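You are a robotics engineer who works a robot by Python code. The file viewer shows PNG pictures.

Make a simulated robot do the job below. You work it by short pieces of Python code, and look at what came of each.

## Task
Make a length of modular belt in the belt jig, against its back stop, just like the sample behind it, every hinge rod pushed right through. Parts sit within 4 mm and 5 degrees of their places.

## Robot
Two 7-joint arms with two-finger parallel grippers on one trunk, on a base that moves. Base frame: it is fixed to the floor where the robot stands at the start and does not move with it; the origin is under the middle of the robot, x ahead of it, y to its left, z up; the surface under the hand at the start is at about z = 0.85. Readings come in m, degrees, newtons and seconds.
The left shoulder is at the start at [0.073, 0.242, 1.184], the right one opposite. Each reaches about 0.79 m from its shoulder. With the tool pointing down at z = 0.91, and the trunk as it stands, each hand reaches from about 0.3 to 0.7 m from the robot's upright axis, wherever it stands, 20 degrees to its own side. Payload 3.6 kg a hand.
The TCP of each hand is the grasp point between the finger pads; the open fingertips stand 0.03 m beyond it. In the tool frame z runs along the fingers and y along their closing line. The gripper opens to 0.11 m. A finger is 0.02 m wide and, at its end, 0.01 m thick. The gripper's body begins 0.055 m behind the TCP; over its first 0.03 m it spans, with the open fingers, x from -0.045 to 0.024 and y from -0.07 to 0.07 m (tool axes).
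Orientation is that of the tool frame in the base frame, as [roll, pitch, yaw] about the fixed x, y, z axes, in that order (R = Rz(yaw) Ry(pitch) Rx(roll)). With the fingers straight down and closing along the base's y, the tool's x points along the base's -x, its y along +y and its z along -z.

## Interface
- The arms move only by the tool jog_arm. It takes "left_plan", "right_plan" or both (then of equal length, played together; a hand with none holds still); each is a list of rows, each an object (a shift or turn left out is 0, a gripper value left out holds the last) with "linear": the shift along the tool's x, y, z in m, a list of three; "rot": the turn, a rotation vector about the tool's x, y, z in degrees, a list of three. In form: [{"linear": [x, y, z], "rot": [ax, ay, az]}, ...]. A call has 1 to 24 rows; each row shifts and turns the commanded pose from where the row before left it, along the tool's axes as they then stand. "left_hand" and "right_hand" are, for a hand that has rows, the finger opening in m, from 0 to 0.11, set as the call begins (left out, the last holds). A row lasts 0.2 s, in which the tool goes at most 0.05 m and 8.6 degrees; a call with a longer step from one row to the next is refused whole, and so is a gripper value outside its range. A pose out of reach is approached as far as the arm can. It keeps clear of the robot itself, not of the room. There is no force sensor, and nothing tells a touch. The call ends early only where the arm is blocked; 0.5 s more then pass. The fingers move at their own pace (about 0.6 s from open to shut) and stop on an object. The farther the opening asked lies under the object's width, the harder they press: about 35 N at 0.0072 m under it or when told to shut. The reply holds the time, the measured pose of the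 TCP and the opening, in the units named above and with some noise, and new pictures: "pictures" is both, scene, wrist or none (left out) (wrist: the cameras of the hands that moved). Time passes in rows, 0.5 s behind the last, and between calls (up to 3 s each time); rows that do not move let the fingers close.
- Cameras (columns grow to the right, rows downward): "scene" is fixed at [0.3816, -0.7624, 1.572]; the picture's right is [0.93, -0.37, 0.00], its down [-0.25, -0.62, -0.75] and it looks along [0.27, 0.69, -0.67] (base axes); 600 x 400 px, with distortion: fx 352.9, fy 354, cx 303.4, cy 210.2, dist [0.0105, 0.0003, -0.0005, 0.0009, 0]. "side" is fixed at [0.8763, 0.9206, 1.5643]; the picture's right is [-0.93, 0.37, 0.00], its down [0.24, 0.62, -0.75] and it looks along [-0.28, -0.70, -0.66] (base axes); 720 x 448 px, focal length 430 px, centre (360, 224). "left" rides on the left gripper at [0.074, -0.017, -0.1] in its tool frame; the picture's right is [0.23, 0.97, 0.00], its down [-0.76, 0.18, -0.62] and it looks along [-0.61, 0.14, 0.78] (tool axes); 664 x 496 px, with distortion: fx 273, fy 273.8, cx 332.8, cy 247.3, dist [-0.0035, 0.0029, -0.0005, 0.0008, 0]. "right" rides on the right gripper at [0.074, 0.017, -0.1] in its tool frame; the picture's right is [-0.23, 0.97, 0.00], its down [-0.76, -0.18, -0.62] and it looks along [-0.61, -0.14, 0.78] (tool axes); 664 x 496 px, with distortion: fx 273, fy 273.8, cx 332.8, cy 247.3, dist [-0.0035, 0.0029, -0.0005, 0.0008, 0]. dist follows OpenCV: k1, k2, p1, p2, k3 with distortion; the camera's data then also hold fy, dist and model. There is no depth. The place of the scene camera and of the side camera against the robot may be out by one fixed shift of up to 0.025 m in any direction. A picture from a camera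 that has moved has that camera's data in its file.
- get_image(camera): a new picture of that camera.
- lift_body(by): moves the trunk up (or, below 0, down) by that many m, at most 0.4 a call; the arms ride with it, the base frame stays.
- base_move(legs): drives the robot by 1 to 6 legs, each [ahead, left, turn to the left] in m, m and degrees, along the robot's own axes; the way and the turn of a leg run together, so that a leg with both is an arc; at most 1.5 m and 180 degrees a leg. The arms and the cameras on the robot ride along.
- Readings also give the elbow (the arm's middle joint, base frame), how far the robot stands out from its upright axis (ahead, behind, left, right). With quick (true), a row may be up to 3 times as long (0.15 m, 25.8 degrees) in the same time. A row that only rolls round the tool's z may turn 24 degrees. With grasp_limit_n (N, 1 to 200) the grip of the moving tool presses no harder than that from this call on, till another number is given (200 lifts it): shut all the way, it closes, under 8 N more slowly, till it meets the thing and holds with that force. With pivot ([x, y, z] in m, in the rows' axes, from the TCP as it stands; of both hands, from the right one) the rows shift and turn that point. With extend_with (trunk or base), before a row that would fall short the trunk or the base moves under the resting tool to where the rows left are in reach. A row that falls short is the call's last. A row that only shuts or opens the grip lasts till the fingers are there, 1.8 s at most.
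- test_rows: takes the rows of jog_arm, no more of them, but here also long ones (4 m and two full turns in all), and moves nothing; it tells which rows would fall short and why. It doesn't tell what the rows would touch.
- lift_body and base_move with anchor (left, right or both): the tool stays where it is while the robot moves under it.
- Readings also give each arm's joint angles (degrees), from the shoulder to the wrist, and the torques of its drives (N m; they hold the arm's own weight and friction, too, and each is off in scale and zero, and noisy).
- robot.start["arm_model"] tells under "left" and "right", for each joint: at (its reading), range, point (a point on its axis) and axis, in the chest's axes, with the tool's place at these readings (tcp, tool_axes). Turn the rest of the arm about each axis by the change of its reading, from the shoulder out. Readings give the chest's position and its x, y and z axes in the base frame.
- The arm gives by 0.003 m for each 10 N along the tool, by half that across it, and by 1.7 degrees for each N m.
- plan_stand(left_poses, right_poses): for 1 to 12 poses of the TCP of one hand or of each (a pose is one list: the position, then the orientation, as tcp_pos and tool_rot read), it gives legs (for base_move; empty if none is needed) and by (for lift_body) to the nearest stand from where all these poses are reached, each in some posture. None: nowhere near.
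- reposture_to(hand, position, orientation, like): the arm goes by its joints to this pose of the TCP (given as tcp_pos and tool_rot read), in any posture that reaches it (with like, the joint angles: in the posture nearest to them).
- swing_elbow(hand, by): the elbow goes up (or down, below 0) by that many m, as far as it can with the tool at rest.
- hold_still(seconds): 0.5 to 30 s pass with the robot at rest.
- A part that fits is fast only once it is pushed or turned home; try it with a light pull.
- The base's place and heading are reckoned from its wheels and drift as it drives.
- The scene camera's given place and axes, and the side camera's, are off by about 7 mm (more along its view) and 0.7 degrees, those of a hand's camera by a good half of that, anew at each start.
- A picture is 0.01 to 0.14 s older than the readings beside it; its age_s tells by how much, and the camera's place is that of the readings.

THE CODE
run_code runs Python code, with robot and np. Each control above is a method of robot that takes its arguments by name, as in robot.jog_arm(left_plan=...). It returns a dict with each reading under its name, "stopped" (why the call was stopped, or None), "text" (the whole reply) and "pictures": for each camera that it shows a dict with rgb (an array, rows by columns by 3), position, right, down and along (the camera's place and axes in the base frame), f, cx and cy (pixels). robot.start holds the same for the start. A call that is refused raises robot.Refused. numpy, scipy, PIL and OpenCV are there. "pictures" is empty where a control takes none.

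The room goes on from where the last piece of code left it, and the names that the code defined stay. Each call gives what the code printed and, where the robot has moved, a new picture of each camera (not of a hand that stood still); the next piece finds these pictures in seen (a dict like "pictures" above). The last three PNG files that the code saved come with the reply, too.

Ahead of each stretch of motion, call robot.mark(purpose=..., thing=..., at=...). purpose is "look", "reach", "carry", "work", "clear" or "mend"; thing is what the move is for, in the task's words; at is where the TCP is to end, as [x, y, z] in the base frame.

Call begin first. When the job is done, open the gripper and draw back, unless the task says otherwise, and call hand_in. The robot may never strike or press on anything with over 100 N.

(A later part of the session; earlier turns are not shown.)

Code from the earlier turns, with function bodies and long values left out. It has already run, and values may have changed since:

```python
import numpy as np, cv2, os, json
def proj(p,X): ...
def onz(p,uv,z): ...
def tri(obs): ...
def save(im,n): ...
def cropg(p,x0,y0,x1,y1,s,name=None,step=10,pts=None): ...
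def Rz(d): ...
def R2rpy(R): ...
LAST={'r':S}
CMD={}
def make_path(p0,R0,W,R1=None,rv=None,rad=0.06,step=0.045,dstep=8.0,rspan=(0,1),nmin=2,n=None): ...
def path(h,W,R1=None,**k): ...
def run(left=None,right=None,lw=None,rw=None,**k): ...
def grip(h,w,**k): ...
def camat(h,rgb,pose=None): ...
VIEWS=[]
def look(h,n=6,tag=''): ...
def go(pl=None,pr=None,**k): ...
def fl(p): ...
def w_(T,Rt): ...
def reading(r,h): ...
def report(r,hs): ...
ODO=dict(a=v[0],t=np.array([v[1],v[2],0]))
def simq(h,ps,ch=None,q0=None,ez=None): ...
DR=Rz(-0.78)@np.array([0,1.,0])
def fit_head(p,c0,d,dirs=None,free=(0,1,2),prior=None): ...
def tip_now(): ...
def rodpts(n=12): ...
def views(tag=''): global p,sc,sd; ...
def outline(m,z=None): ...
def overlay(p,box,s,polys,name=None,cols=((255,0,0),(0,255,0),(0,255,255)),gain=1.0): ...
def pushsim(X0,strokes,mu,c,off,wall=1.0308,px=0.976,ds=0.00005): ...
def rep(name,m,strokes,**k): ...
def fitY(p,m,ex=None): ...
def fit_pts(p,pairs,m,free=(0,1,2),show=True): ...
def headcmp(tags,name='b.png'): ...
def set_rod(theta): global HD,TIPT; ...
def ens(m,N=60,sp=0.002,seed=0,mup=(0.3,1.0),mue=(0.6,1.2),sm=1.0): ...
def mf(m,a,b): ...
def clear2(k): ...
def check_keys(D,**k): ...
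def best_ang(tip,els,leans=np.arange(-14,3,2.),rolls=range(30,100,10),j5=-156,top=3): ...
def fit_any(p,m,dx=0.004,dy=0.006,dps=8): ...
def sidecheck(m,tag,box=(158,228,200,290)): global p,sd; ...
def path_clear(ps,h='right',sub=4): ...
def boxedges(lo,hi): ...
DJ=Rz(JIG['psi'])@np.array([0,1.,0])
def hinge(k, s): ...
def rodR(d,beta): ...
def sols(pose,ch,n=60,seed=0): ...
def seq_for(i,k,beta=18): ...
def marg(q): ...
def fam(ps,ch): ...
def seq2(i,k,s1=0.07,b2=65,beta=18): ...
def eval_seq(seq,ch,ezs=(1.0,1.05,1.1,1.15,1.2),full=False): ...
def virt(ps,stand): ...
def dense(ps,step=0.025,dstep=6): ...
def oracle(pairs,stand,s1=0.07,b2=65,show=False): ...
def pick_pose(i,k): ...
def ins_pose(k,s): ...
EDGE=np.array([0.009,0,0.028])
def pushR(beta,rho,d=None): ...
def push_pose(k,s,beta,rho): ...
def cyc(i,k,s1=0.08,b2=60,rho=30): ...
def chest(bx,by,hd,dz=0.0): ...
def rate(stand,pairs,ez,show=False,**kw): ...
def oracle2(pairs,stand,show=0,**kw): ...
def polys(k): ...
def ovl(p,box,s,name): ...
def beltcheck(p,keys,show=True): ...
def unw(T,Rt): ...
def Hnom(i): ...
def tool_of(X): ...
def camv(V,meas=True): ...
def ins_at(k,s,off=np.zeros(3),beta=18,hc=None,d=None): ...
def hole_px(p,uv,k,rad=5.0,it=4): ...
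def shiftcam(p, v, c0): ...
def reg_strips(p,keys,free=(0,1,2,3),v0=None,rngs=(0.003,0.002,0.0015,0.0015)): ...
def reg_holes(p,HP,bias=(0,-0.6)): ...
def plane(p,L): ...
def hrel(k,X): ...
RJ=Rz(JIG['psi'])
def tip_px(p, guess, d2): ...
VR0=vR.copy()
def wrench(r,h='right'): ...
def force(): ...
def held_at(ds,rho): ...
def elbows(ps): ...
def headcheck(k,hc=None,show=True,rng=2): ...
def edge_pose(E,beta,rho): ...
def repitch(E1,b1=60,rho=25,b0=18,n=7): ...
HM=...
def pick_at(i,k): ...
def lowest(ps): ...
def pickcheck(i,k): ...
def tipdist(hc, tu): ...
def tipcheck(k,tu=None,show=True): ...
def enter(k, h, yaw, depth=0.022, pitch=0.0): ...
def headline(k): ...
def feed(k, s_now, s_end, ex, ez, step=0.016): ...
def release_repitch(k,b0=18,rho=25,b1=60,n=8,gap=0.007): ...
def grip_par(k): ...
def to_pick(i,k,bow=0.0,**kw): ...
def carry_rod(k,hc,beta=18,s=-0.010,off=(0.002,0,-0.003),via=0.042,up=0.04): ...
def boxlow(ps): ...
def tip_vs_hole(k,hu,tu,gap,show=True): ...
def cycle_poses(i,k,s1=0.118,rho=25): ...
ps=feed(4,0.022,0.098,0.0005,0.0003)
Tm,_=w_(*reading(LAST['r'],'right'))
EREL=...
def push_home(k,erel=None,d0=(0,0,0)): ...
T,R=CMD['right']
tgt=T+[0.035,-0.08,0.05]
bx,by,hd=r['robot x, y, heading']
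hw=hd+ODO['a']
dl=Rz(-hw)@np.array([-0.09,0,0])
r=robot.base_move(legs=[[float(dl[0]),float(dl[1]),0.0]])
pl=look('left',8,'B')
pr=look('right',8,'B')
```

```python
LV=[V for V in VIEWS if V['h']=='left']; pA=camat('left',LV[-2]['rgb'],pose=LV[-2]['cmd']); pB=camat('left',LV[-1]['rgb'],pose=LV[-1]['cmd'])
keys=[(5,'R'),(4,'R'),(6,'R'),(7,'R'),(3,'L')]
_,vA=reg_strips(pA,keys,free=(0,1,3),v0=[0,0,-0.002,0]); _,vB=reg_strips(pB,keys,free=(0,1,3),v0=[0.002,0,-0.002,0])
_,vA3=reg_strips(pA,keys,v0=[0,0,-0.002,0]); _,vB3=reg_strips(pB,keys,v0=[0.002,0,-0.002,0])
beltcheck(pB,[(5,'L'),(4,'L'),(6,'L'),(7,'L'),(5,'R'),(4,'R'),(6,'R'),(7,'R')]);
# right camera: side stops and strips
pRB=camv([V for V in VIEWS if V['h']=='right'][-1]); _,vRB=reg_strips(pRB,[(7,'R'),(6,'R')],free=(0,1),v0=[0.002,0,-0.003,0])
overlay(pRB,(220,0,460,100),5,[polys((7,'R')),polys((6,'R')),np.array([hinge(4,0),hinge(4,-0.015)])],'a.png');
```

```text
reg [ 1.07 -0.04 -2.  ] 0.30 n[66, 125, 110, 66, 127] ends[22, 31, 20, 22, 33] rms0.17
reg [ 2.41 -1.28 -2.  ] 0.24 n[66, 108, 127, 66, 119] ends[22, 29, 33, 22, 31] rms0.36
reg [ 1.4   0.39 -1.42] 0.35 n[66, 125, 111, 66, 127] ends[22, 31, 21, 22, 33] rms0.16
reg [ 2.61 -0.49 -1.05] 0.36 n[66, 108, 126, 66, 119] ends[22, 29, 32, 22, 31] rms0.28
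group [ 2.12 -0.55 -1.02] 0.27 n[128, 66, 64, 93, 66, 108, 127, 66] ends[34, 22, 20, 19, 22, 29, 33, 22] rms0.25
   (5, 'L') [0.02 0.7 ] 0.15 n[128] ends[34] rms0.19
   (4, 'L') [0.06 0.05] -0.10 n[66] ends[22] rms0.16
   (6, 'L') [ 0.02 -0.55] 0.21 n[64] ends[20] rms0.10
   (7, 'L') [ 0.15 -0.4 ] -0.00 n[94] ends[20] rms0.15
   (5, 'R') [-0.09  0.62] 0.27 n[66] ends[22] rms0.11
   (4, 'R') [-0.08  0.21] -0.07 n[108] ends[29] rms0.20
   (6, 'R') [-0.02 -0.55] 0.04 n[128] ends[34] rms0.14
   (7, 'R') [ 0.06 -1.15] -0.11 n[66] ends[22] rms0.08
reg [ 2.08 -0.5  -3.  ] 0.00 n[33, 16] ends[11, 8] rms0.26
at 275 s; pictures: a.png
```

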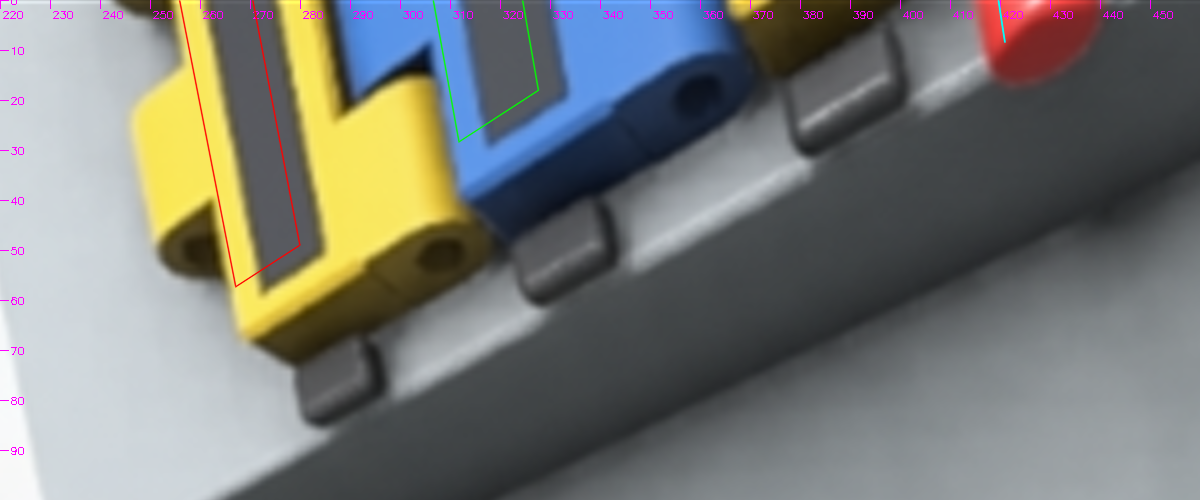

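```python
dd=np.array([-0.0013,0.001,0]); ODO['t']=ODO['t']+dd
for h_ in('left','right'): CMD[h_][0]=CMD[h_][0]+dd
vL=np.array([0.001,-0.0003,-0.002,0.004])
T,R=CMD['right']; P_=pick_at(2,5); H=P_[0]+[0,-0.013,0.026]
ps=path('right',[P_[0]+[-0.012,-0.025,0.065],H],P_[1],rad=0.04,rspan=(0,0.88)); ps+=[(H+(P_[0]-H)*0.65,P_[1]),P_]
print(np.c_[np.round(simq('right',ps)),np.round(elbows(ps),3),np.round(lowest(ps),3)])
robot.mark(purpose='reach',thing='hinge rod',at=fl(ps[-1][0]))
go(None,ps,rw=0.022); hc=pickcheck(2,5)
```

```text
[[  34.      46.     -26.     123.    -127.     100.     -34.       0.       0.442   -0.42     0.994    0.928]
 [  27.      51.     -17.     122.    -120.      95.     -42.       0.       0.425   -0.454    1.002    0.928]
 [  19.      54.      -9.     119.    -113.      90.     -51.       0.       0.407   -0.481    1.01     0.929]
 [  12.      57.      -1.     114.    -106.      87.     -61.       0.       0.391   -0.5      1.017    0.93 ]
 [   6.      57.       6.     108.    -100.      87.     -71.       0.       0.38    -0.511    1.021    0.932]
 [   4.      57.      11.     101.     -95.      88.     -83.       0.       0.374   -0.516    1.022    0.933]
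 [   4.      58.      13.      92.     -90.      91.     -94.       0.       0.375   -0.517    1.024    0.935]
 [   7.      58.      12.      81.     -87.      95.    -106.       0.       0.383   -0.515    1.028    0.936]
 [  13.      59.       9.      68.     -84.     102.    -118.       0.       0.399   -0.508    1.034    0.933]
 [  26.      59.      -3.      51.     -87.     109.    -131.       0.       0.429   -0.487    1.042    0.912]
 [  31.      57.      -7.      45.     -89.     111.    -135.       0.       0.439   -0.472    1.038    0.893]
 [  32.      55.      -8.      43.     -90.     110.    -137.       0.       0.442   -0.463    1.031    0.876]
 [  33.      54.      -9.      42.     -90.     110.    -138.       0.       0.443   -0.458    1.028    0.867]]
t278.1 right [ 0.722  -0.3222  0.8941] d [0.7 1.9 1. ] dr [ 0.08 -0.16  0.06] w 0.0218 q [32.7, 53.5, -7.9, 42.3, -90.8, 109.6, -137.3]
size-based [-6.3 -2.4 22.2] 0.30 on z [-4.1 -2.  18.5] px [335.  211.8] elbow [0.4401, -0.4627, 1.0255]
at 278 s; pictures: scene, right, side, a.png
```

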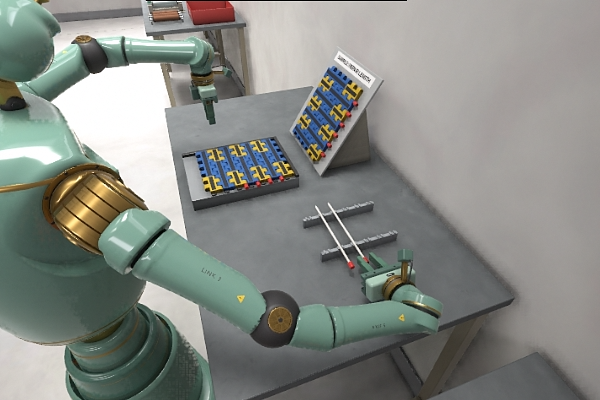

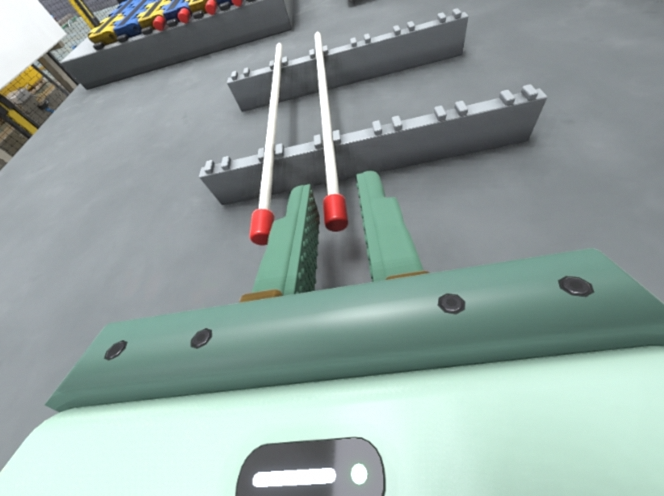

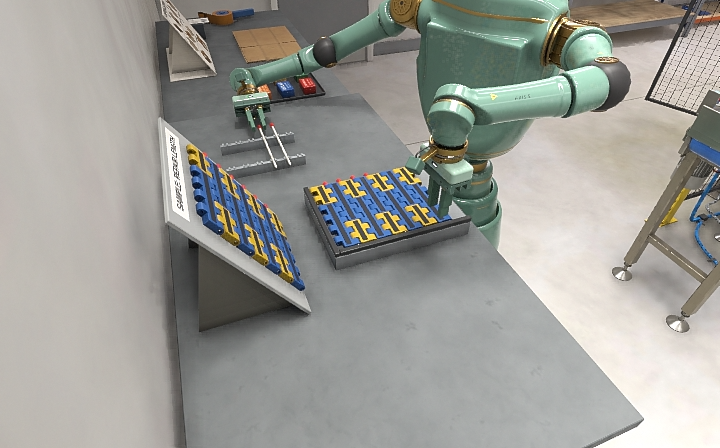

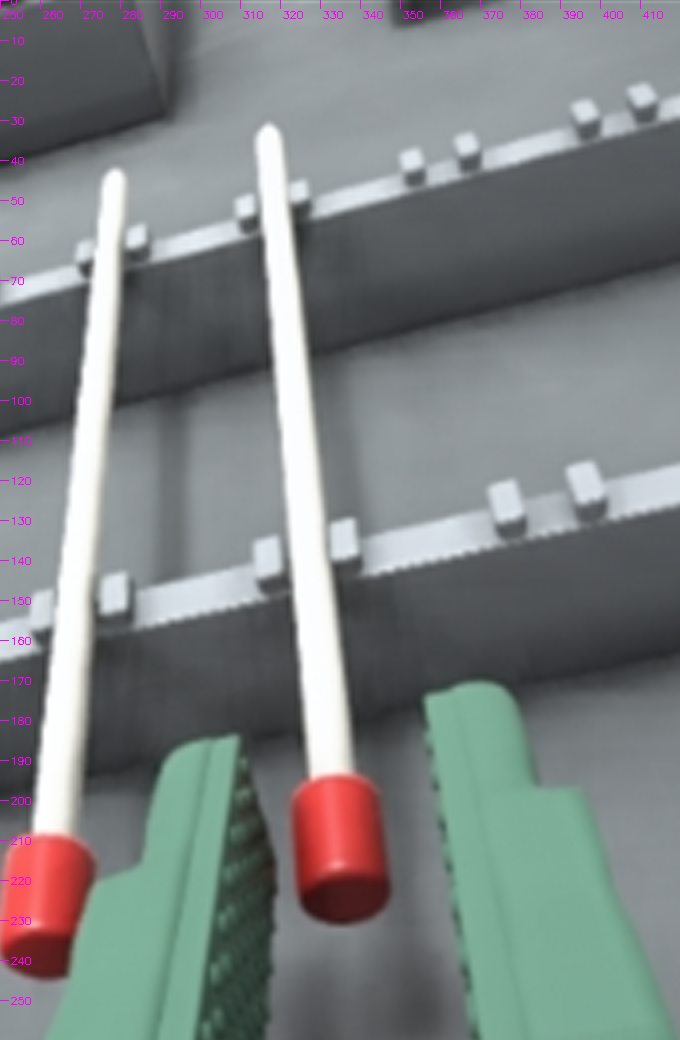

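```python
pb=camv(VIEWS[-1]); cb,eb=fit_head(pb,HM[1],DR); HM[1]=onz(pb,proj(pb,cb),0.8845)[0]; print(HM[1],eb)
T,R=CMD['right']
robot.mark(purpose='reach',thing='hinge rod',at=fl(T+[-0.002,0,0]))
run(right=[(T+[-0.002,0,0],R)]); grip('right',0.002)
HCT=np.array([-0.005,0,0.020])
pr=look('right',4); c,e=fit_head(camat('right',pr['rgb'],(np.zeros(3),np.eye(3))),HCT,np.array([np.sin(np.radians(18)),0,np.cos(np.radians(18))]),free=(0,2),prior=0.002); print(c,e)
ps=carry_rod(5,HCT,beta=18,s=-0.012,off=(0.002,0,-0.003))
print(np.c_[np.round(simq('right',ps)),np.round(elbows(ps),3),np.round([hrel(5,p_[0]+p_[1]@HCT+0.2375*DJ) for p_ in ps])][-5:])
robot.mark(purpose='carry',thing='hinge rod',at=fl(ps[-1][0]))
go(None,ps); print(LAST['r']['right_elbow'],LAST['r']['right_joint torques']); headline(5)
pr=look('right',10,'tip5'); save(cropg(dict(pr,rgb=np.clip(pr['rgb']*1.4,0,255).astype(np.uint8)),275,0,365,55,12),'b.png')
pl=look('left',8); plr,vL=reg_strips(pl,[(5,'R'),(6,'R'),(7,'R')],free=(0,1,3),v0=vL)
u=proj(plr,hinge(5,0)); save(cropg(pl,int(u[0])-30,int(u[1])-20,int(u[0])+50,int(u[1])+35,11,pts=[u]),'c.png')
```

```text
[ 0.6805 -0.3052  0.8845] 0.9093580421650836
t278.6 right [ 0.7199 -0.3238  0.8935] d [0.6 0.3 0.4] dr [-0.02 -0.01 -0.04] w 0.0218 q [31.6, 53.7, -7.3, 43.2, -90.4, 109.2, -136.8]
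t279.4 right [ 0.72   -0.3235  0.8938] d [0.7 0.6 0.7] dr [ 0.01 -0.03 -0.04] w 0.0104 q [31.6, 53.7, -7.3, 43.3, -90.4, 109.1, -136.7]
[-0.0051  0.      0.0265] 3.449335749104643
[[-26.     42.     30.    117.    -85.     77.    -98.      0.      0.243  -0.533   0.989  40.    -63.     23.   ]
 [-29.     38.     27.    123.    -88.     73.    -95.      0.      0.221  -0.527   0.982  10.    -41.     12.   ]
 [-28.     37.     24.    123.    -90.     71.    -95.      0.      0.218  -0.522   0.976   2.    -27.      2.   ]
 [-27.     37.     22.    124.    -91.     70.    -93.      0.      0.221  -0.518   0.972   2.    -17.     -1.   ]
 [-26.     36.     20.    124.    -92.     69.    -92.      0.      0.223  -0.515   0.969   2.    -11.     -3.   ]]
t281.9 right [ 0.4738 -0.1849  0.9087] d [-1.3  3.1  0.2] dr [-0.02 -0.01 -0.13] w 0.0103 q [-23.9, 31.9, 21.8, 124.1, -97.2, 74.2, -92.1]
[0.2096, -0.5017, 0.9534] [0.04, 4.35, 4.86, 4.2, 1.08, -0.06, -0.03]
head by readings [   0.68 -245.43   -2.78]
reg [ 1.49 -0.27 -2.  ] 0.41 n[66, 127, 66] ends[22, 33, 22] rms0.20
at 282 s; pictures: scene, right, side, b.png, c.png
```

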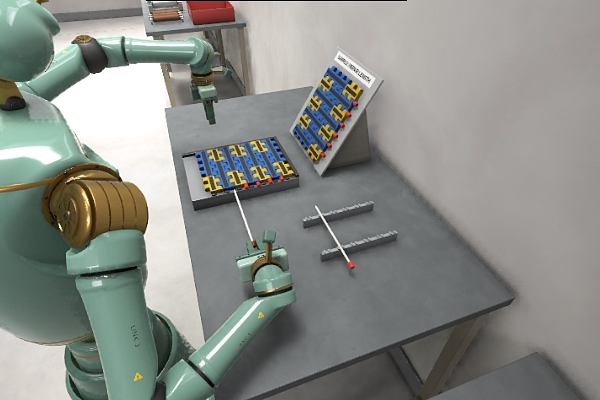

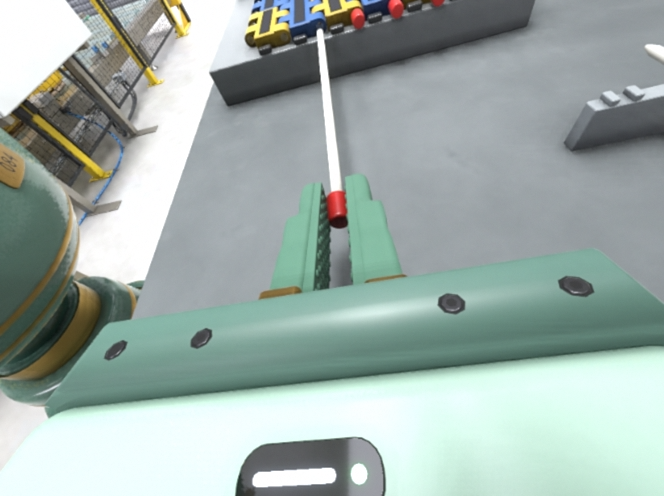

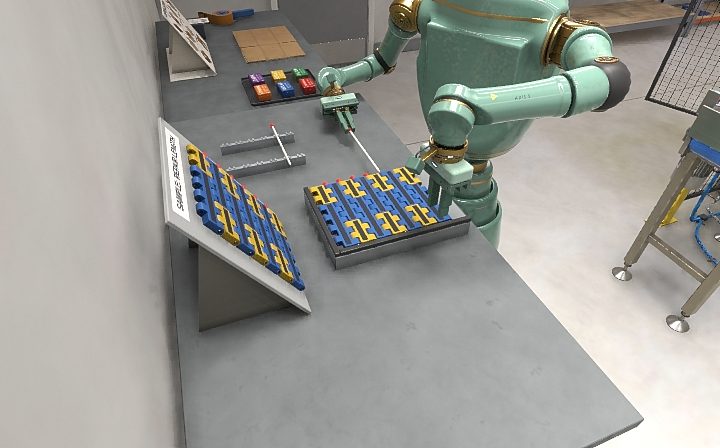

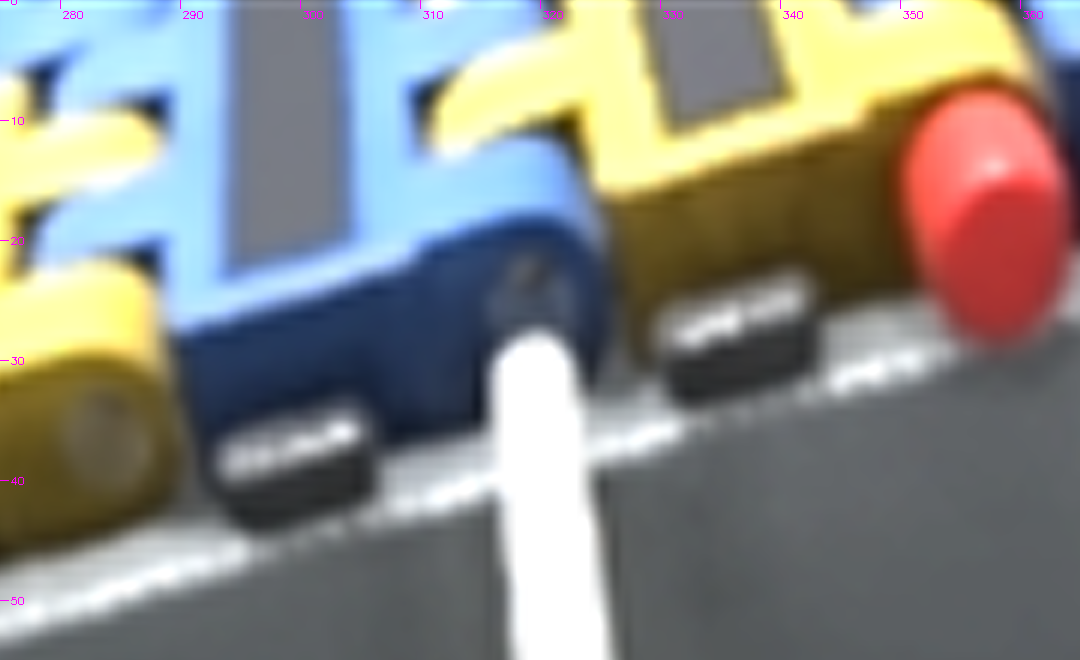

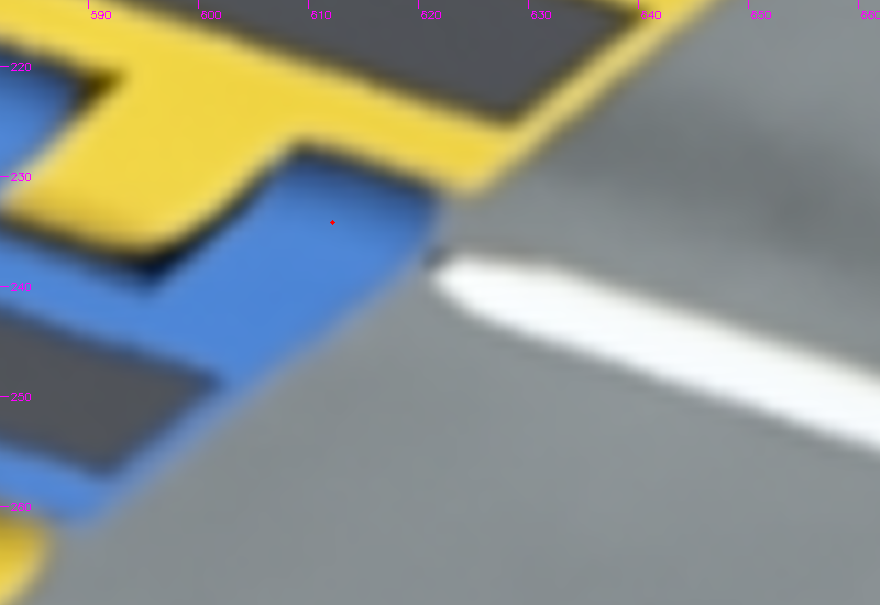

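```python
robot.mark(purpose='carry',thing='hinge rod',at=fl(CMD['right'][0]))
r=robot.swing_elbow(hand='right',by=0.08); report(r,['right']); print(r['right_elbow']); headline(5)
pr=look('right',10,'tip5'); save(cropg(dict(pr,rgb=np.clip(pr['rgb']*1.4,0,255).astype(np.uint8)),275,0,365,55,12),'b.png')
pl=look('left',8); plr,vL=reg_strips(pl,[(5,'R'),(6,'R'),(7,'R')],free=(0,1,3),v0=vL)
u=proj(plr,hinge(5,0)); save(cropg(pl,int(u[0])-30,int(u[1])-20,int(u[0])+50,int(u[1])+35,11,pts=[u]),'c.png')
T,R=CMD['right']; pp=dense([(T,R),(T+DJ*0.125,R),edge_pose(hinge(5,-0.135),60,25),edge_pose(hinge(5,-0.016),60,25)]); print(np.c_[np.round(simq('right',pp)),np.round(elbows(pp),3)][::2])
```

```text
t283.1 right [ 0.4747 -0.1854  0.9087] d [-0.5  2.6  0.3] dr [-0.06 -0.06 -0.15] w 0.0103 q [-33.2, 53.2, 14.2, 123.9, -70.4, 47.5, -95.7]
[0.2608, -0.5661, 1.0346]
head by readings [   1.54 -245.94   -2.74]
reg [ 1.53 -0.37 -2.  ] 0.39 n[66, 128, 66] ends[22, 34, 22] rms0.20
[[ -33.      53.      15.     124.     -70.      48.     -96.       0.       0.267   -0.561    1.033]
 [ -21.      56.       0.     125.     -76.      38.     -84.       0.       0.304   -0.547    1.021]
 [  -6.      56.     -16.     125.     -87.      31.     -68.       0.       0.34    -0.522    1.006]
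 [   6.      57.     -26.     126.    -101.      33.     -50.       0.       0.371   -0.506    1.007]
 [  14.      60.     -30.     126.    -108.      45.     -39.       0.       0.396   -0.501    1.021]
 [  24.      60.     -34.     125.    -110.      59.     -35.       0.       0.418   -0.488    1.03 ]
 [  33.      59.     -39.     122.    -112.      73.     -33.       0.       0.44    -0.47     1.035]
 [  42.      56.     -45.     118.    -113.      86.     -33.       0.       0.46    -0.448    1.041]
 [  48.      48.     -49.     113.    -118.      89.     -30.       0.       0.475   -0.403    1.025]
 [  52.      39.     -52.     108.    -122.      90.     -28.       0.       0.486   -0.356    1.016]]
at 283 s; pictures: scene, side, b.png, c.png
```

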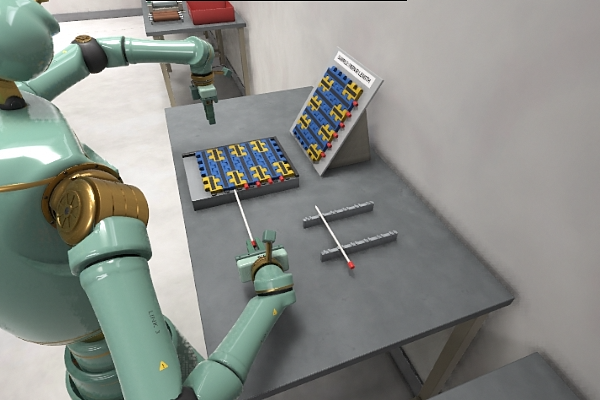

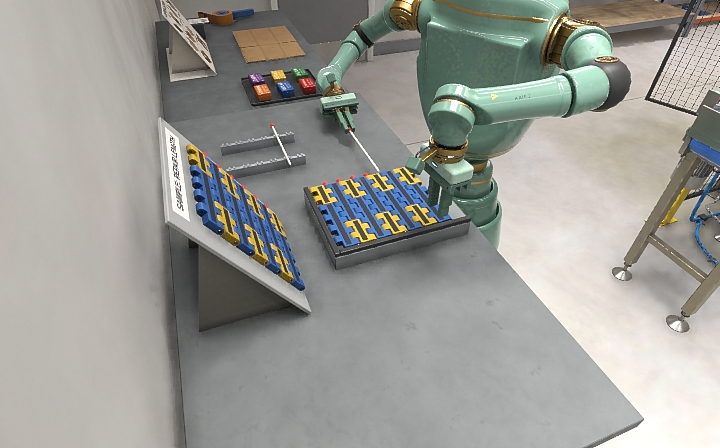

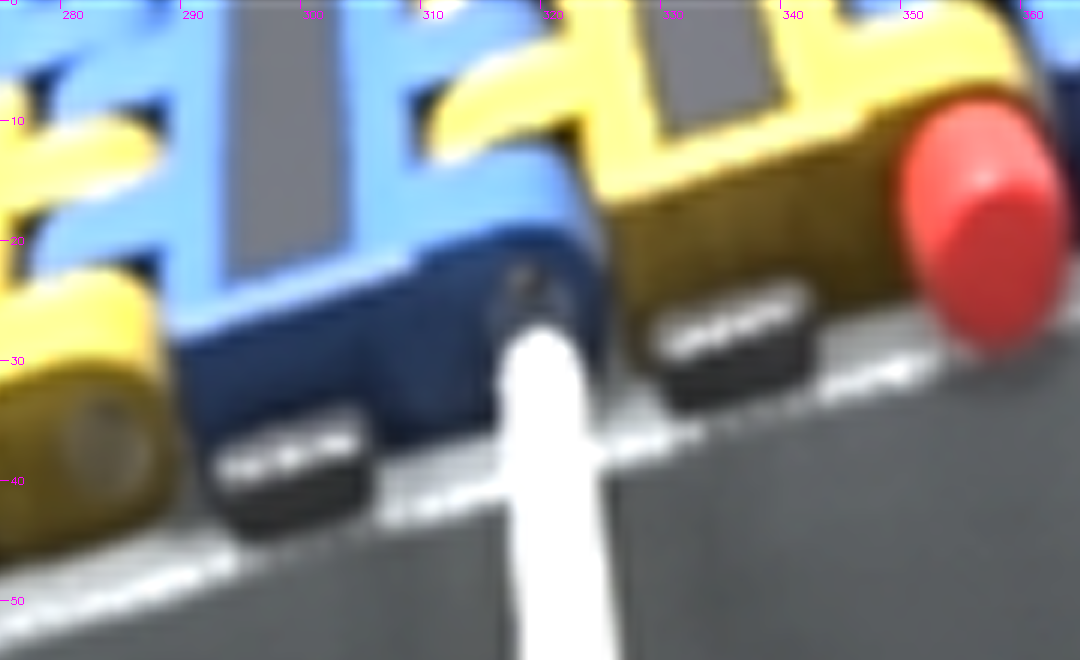

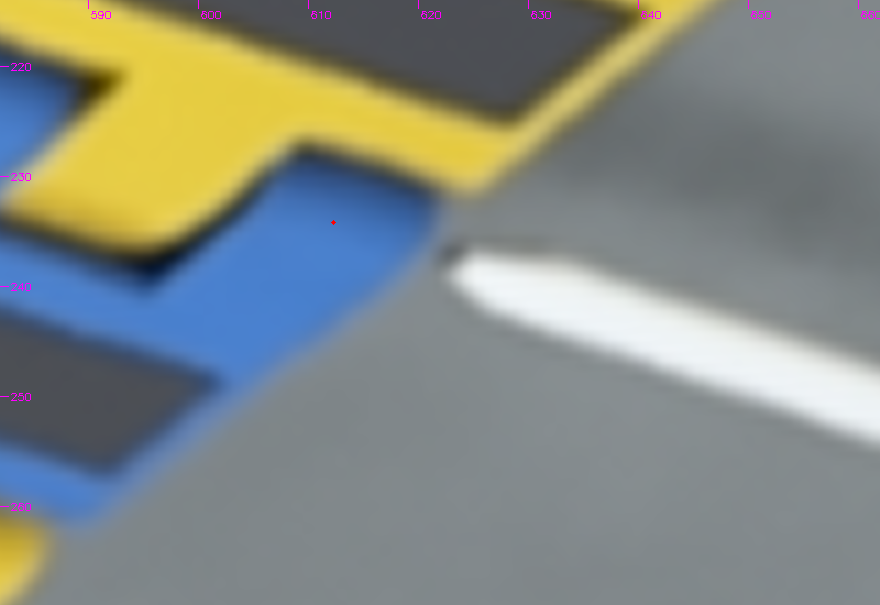

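```python
tu=tip_px(pr,[320,27.5],[-0.1,-1]); print(tu)
pm=shiftcam(camv([V for V in VIEWS if V['h']=='right'][-1]),VR0,hinge(3.5,0))
HP={6:hole_px(pr,[283.6,37],6)[0],5:np.array([319.1,26.2])}; print(HP)
prr,vR=reg_holes(pm,HP)
tip,rr=tri([(prr,tu+[0.1,1.2]),(plr,np.array([622.6,238.0]))]); h1=hrel(5,tip); print(h1,rr)
h=tip_vs_hole(5,[319.1,25.6],tu,0.0105)
hh=(h1+h)/2; print(hh)
if abs(hh[0])<2 and abs(hh[2])<2.5:
    ps=enter(5,[hh[0],-10.5,hh[2]],0.0)
    tau0=np.array(LAST['r']['right_joint torques'])
    robot.mark(purpose='work',thing='hinge rod',at=fl(ps[-1][0]))
    go(None,ps); force(); h=headline(5)
    pr=look('right',6,'in5'); save(cropg(pr,250,0,400,240,4.5),'b.png'); print(LAST['r']['right_elbow'])
```

```text
[319.6365  27.7373]
{6: array([284.347 ,  37.6014]), 5: array([319.1,  26.2])}
holes [0.65 3.2  0.11] 0.04 [-0.3  -0.47  0.28  0.53]
[  0.09 -11.34   1.25] [array([-0.1, -0. ]), array([ 0.1, -0.1])]
rod in tool: pitch 18.25 yaw -0.04 dist 0.3462
tip - hole [  0.33 -10.5    0.49] hole vs map [ 1.68  2.06 -2.45]
[  0.2104 -10.92     0.8724]
t284.5 right [ 0.4751 -0.1529  0.9067] d [-0.3  2.6 -0.8] dr [-0.08 -0.03 -0.22] w 0.0103 q [-25.3, 54.8, 4.7, 124.8, -74.3, 41.2, -88.1]
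dtau [ 0.57  0.75  0.27  0.16  0.07 -0.08 -0.09] F on env [ 0.5 -0.2  0.9] per N along y [ 0.14 -0.07 -0.08  0.21  0.03  0.   -0.  ]
head by readings [   1.57 -213.4    -4.74]
[0.2833, -0.5548, 1.0225]
at 285 s; pictures: scene, right, side, a.png, b.png
```

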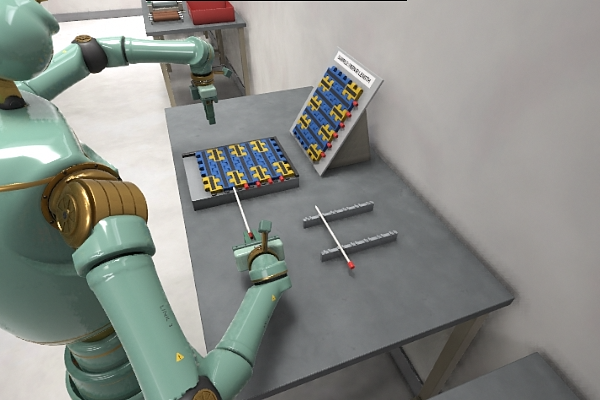

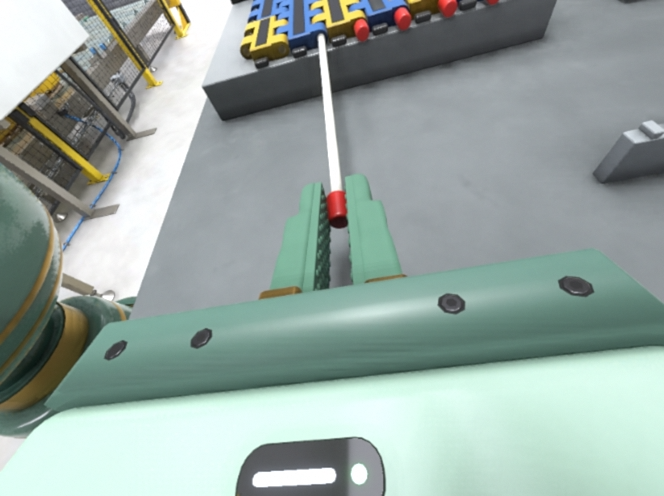

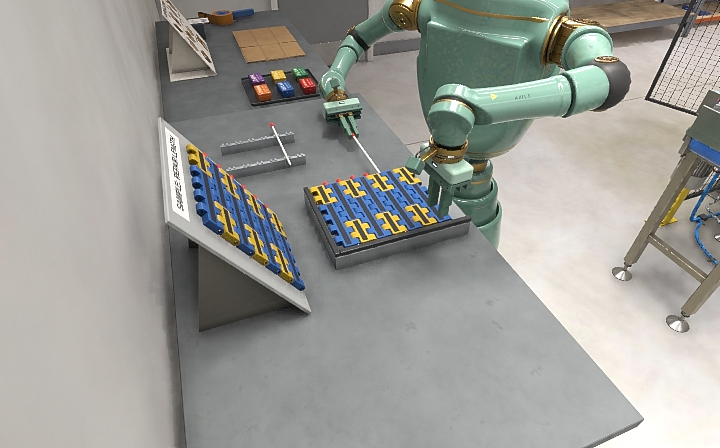

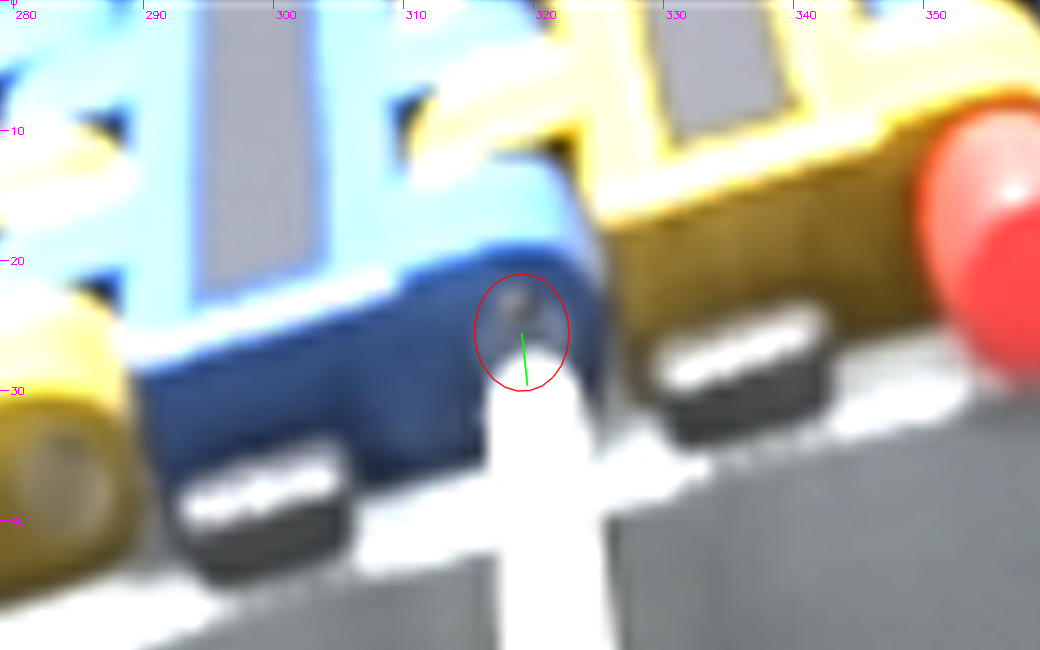

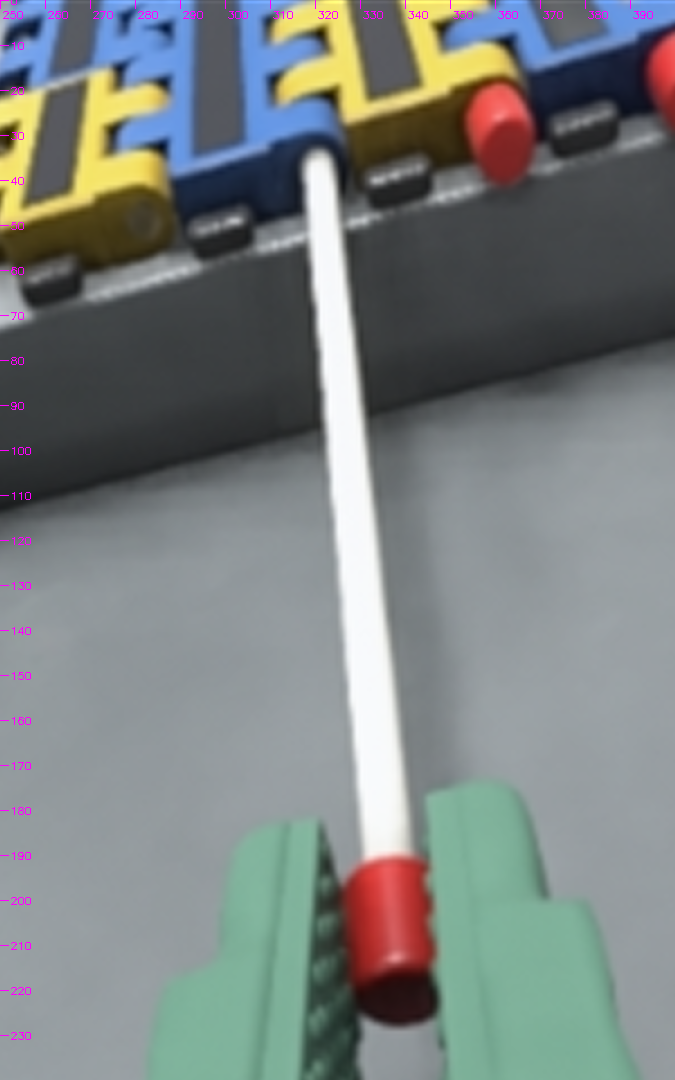

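```python
ps=feed(5,0.022,0.116,0.0,-0.0012)
robot.mark(purpose='work',thing='hinge rod',at=fl(ps[-1][0]))
go(None,ps); print(LAST['r']['right_elbow'],LAST['r']['right_joint torques']); h=headline(5)
pr=look('right',6,'in5'); save(cropg(pr,230,20,430,240,4.5),'b.png')
Tm,_=w_(*reading(LAST['r'],'right'))
if abs((Tm-CMD['right'][0])[1]-0.002)<0.0025:
    EREL=np.array([0.0015,-0.016,-0.0035]); d=release_repitch(5,rho=25)
```

```text
t286.4 right [ 0.4752 -0.0617  0.9091] d [-1.2 -0.4  0.2] dr [ 0.08 -0.09 -0.18] w 0.0103 q [0.4, 52.8, -21.4, 125.1, -98.3, 31.7, -58.1]
[0.3433, -0.508, 0.988] [3.01, 4.23, 5.75, 4.2, 0.53, -0.52, -0.04]
head by readings [   0.64 -122.33   -2.43]
elbow [0.995 1.008 1.018 1.025 1.03  1.032 1.033 1.035] q [  40.   55.  -43.  117. -114.   88.  -35.    0.]
t286.9 right [ 0.4752 -0.0617  0.9094] d [-1.2 -0.3  0.5] dr [ 0.09 -0.06 -0.16] w 0.0182 q [0.5, 52.8, -21.4, 125.2, -98.5, 31.8, -57.8]
t288.9 right [ 0.4856 -0.0799  0.9136] d [ 1.3  0.4 -0.3] dr [-0.08  0.15  0.02] w 0.0182 q [40.5, 55.2, -42.9, 116.9, -114.2, 87.9, -35.0]
end - edge [-2.   8.5 -0.9] 0.30 px [324.5 147.9] [0.4535, -0.4518, 1.0344]
at 289 s; pictures: scene, right, side, b.png
```

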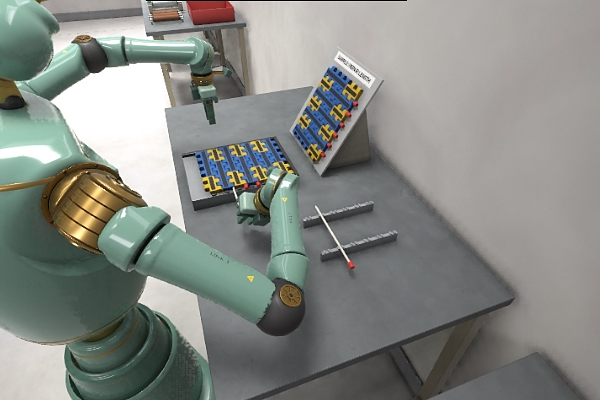

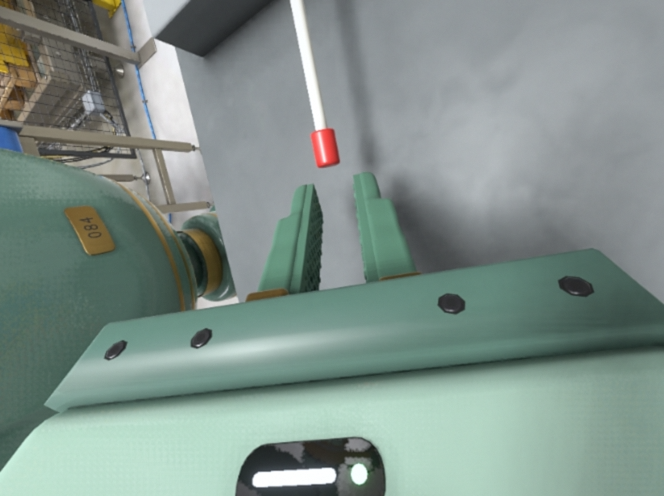

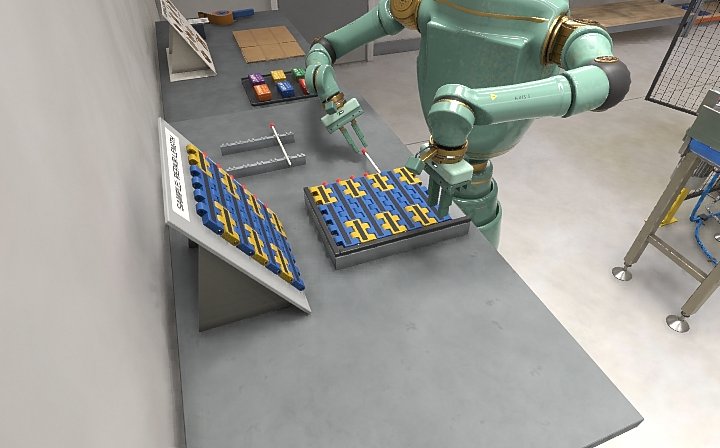

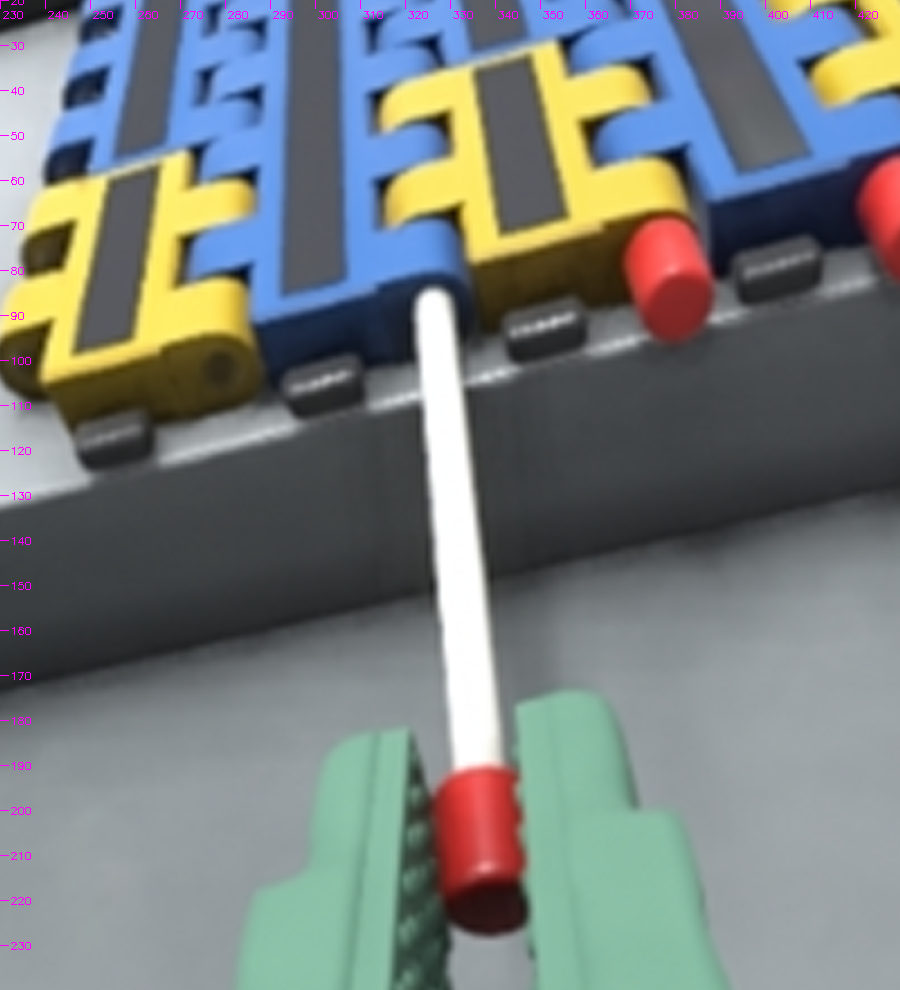

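```python
push_home(5,erel=np.array([0.0003,-0.0161,-0.0035]),d0=(-0.0015,0,0.0003)); pl=look('left',6); save(cropg(pl,330,60,664,300,3.5),'c.png')
```

```text
elbow [ 0.486 -0.332  1.008] 1.008 [  53.   35.  -52.  104. -125.   91.  -28.    0.]
t291.5 right [0.4852 0.0408 0.9146] d [ 0.7  0.8 -0.3] dr [-0.14  0.24 -0.09] w 0.0 q [53.6, 34.5, -52.8, 103.1, -124.0, 91.0, -28.2]
[0.4834, -0.336, 1.0126] [9.55, -0.7, 7.52, 2.79, 0.51, -0.51, -0.03]
at 292 s; pictures: scene, right, side, a.png, c.png
```

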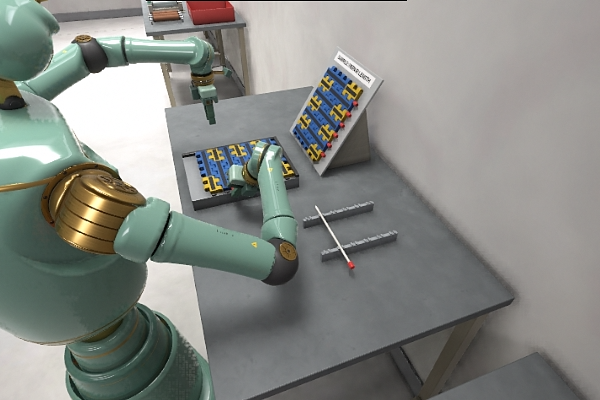

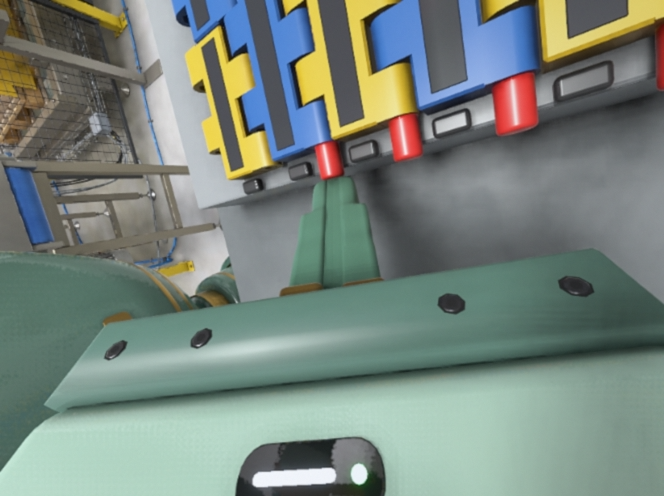

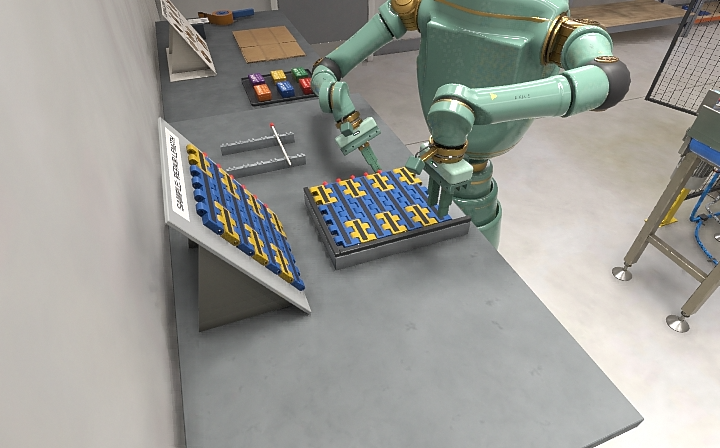

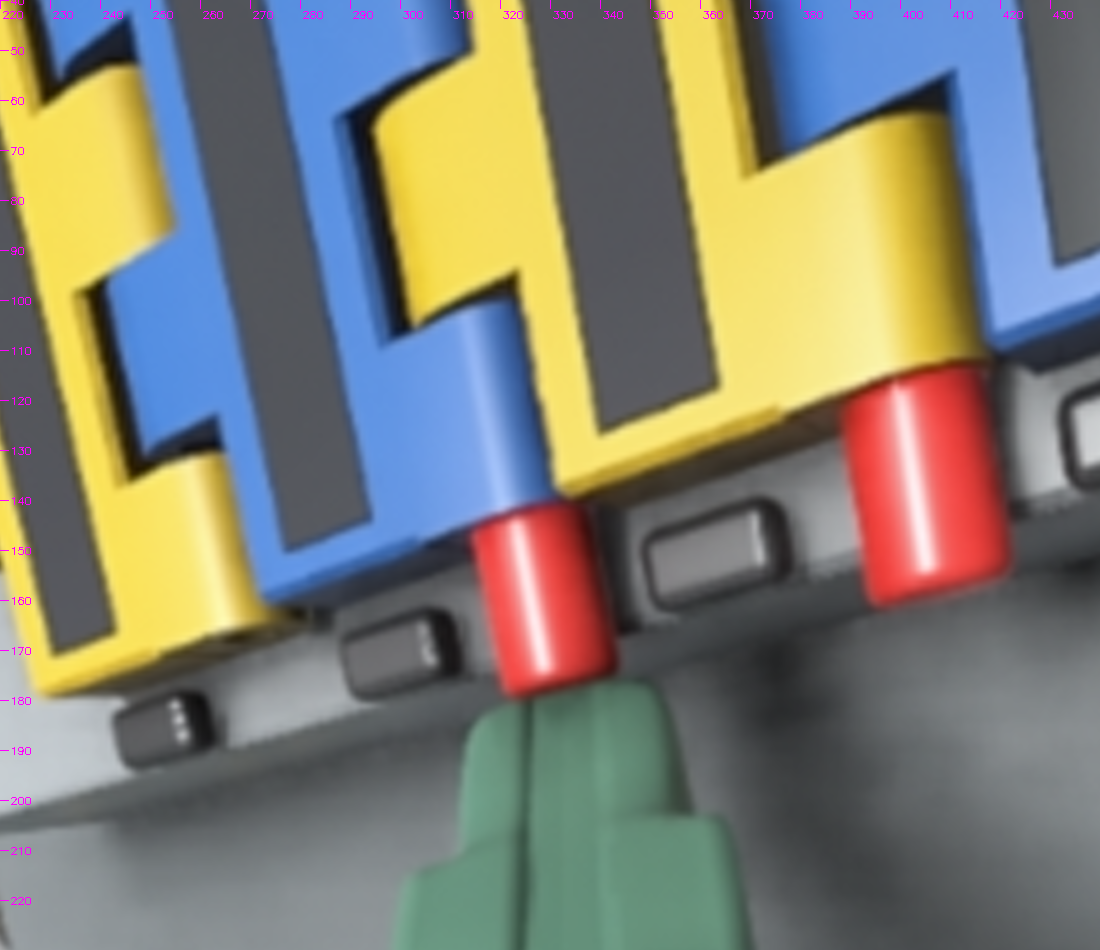

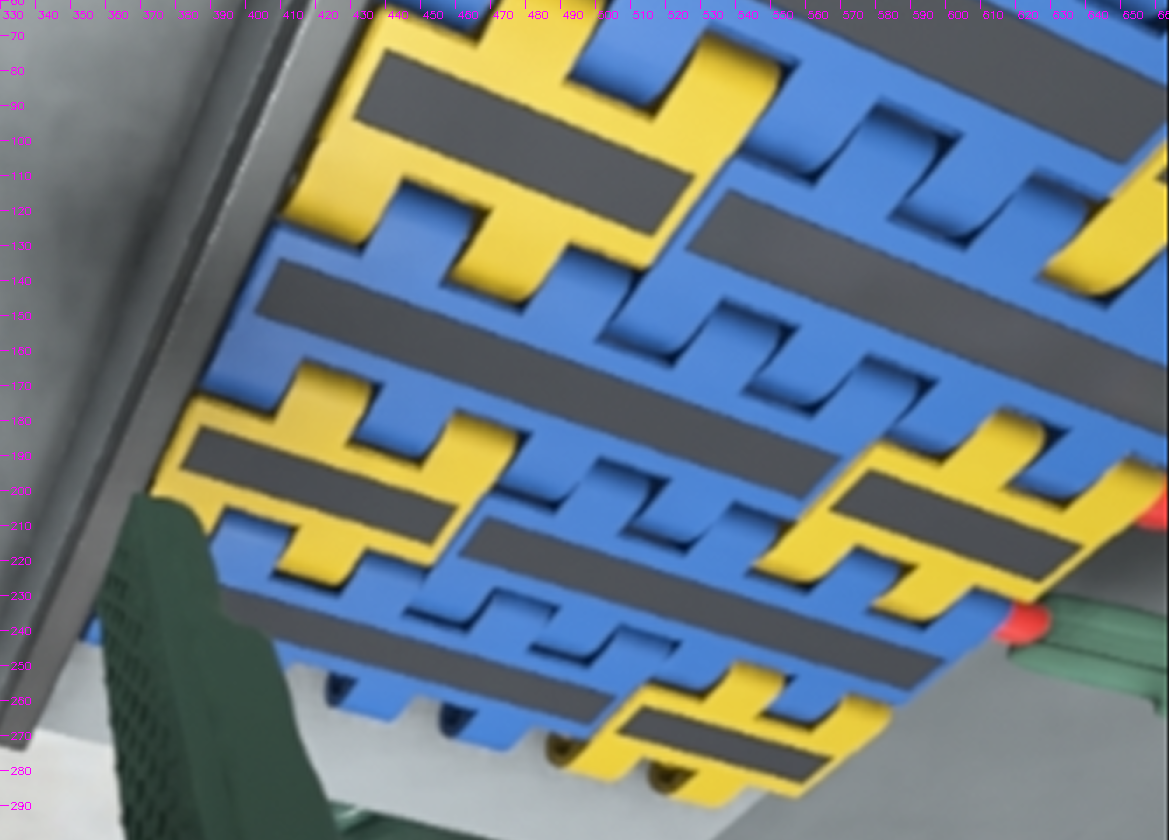

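```python
DONE=[1,2,3,4,5]
HM[1]=np.array([0.6803,-0.3058,0.8845])
ps=to_pick(1,6); print(np.c_[np.round(simq('right',ps)),np.round(elbows(ps),3),np.round(lowest(ps),3)][::2])
robot.mark(purpose='reach',thing='hinge rod',at=fl(ps[-1][0]))
go(None,ps,rw=0.022); hc=pickcheck(1,6)
```

```text
[[  53.      38.     -51.     107.    -123.      92.     -28.       0.       0.485   -0.351    1.014    0.887]
 [  43.      53.     -38.     116.    -113.      83.     -35.       0.       0.462   -0.436    1.033    0.924]
 [  23.      66.     -22.     115.     -94.      68.     -53.       0.       0.42    -0.508    1.063    0.928]
 [  -1.      73.      -2.     106.     -69.      62.     -83.       0.       0.386   -0.546    1.091    0.931]
 [ -10.      69.      10.      90.     -59.      74.    -110.       0.       0.365   -0.551    1.074    0.93 ]
 [   7.      69.      -4.      67.     -61.      93.    -128.       0.       0.393   -0.534    1.071    0.913]
 [  14.      64.     -10.      61.     -66.      94.    -131.       0.       0.402   -0.514    1.047    0.876]]
t294.7 right [ 0.6793 -0.3226  0.8941] d [-1.   1.1  1. ] dr [ 0.05 -0.13 -0.04] w 0.0219 q [12.7, 60.8, -5.4, 62.0, -70.5, 94.5, -129.4]
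size-based [-6.5  1.3 22.9] 0.37 on z [-4.   1.7 18.8] px [342.1 210.1] elbow [0.3925, -0.5162, 1.0319]
at 295 s; pictures: scene, right, side, a.png
```

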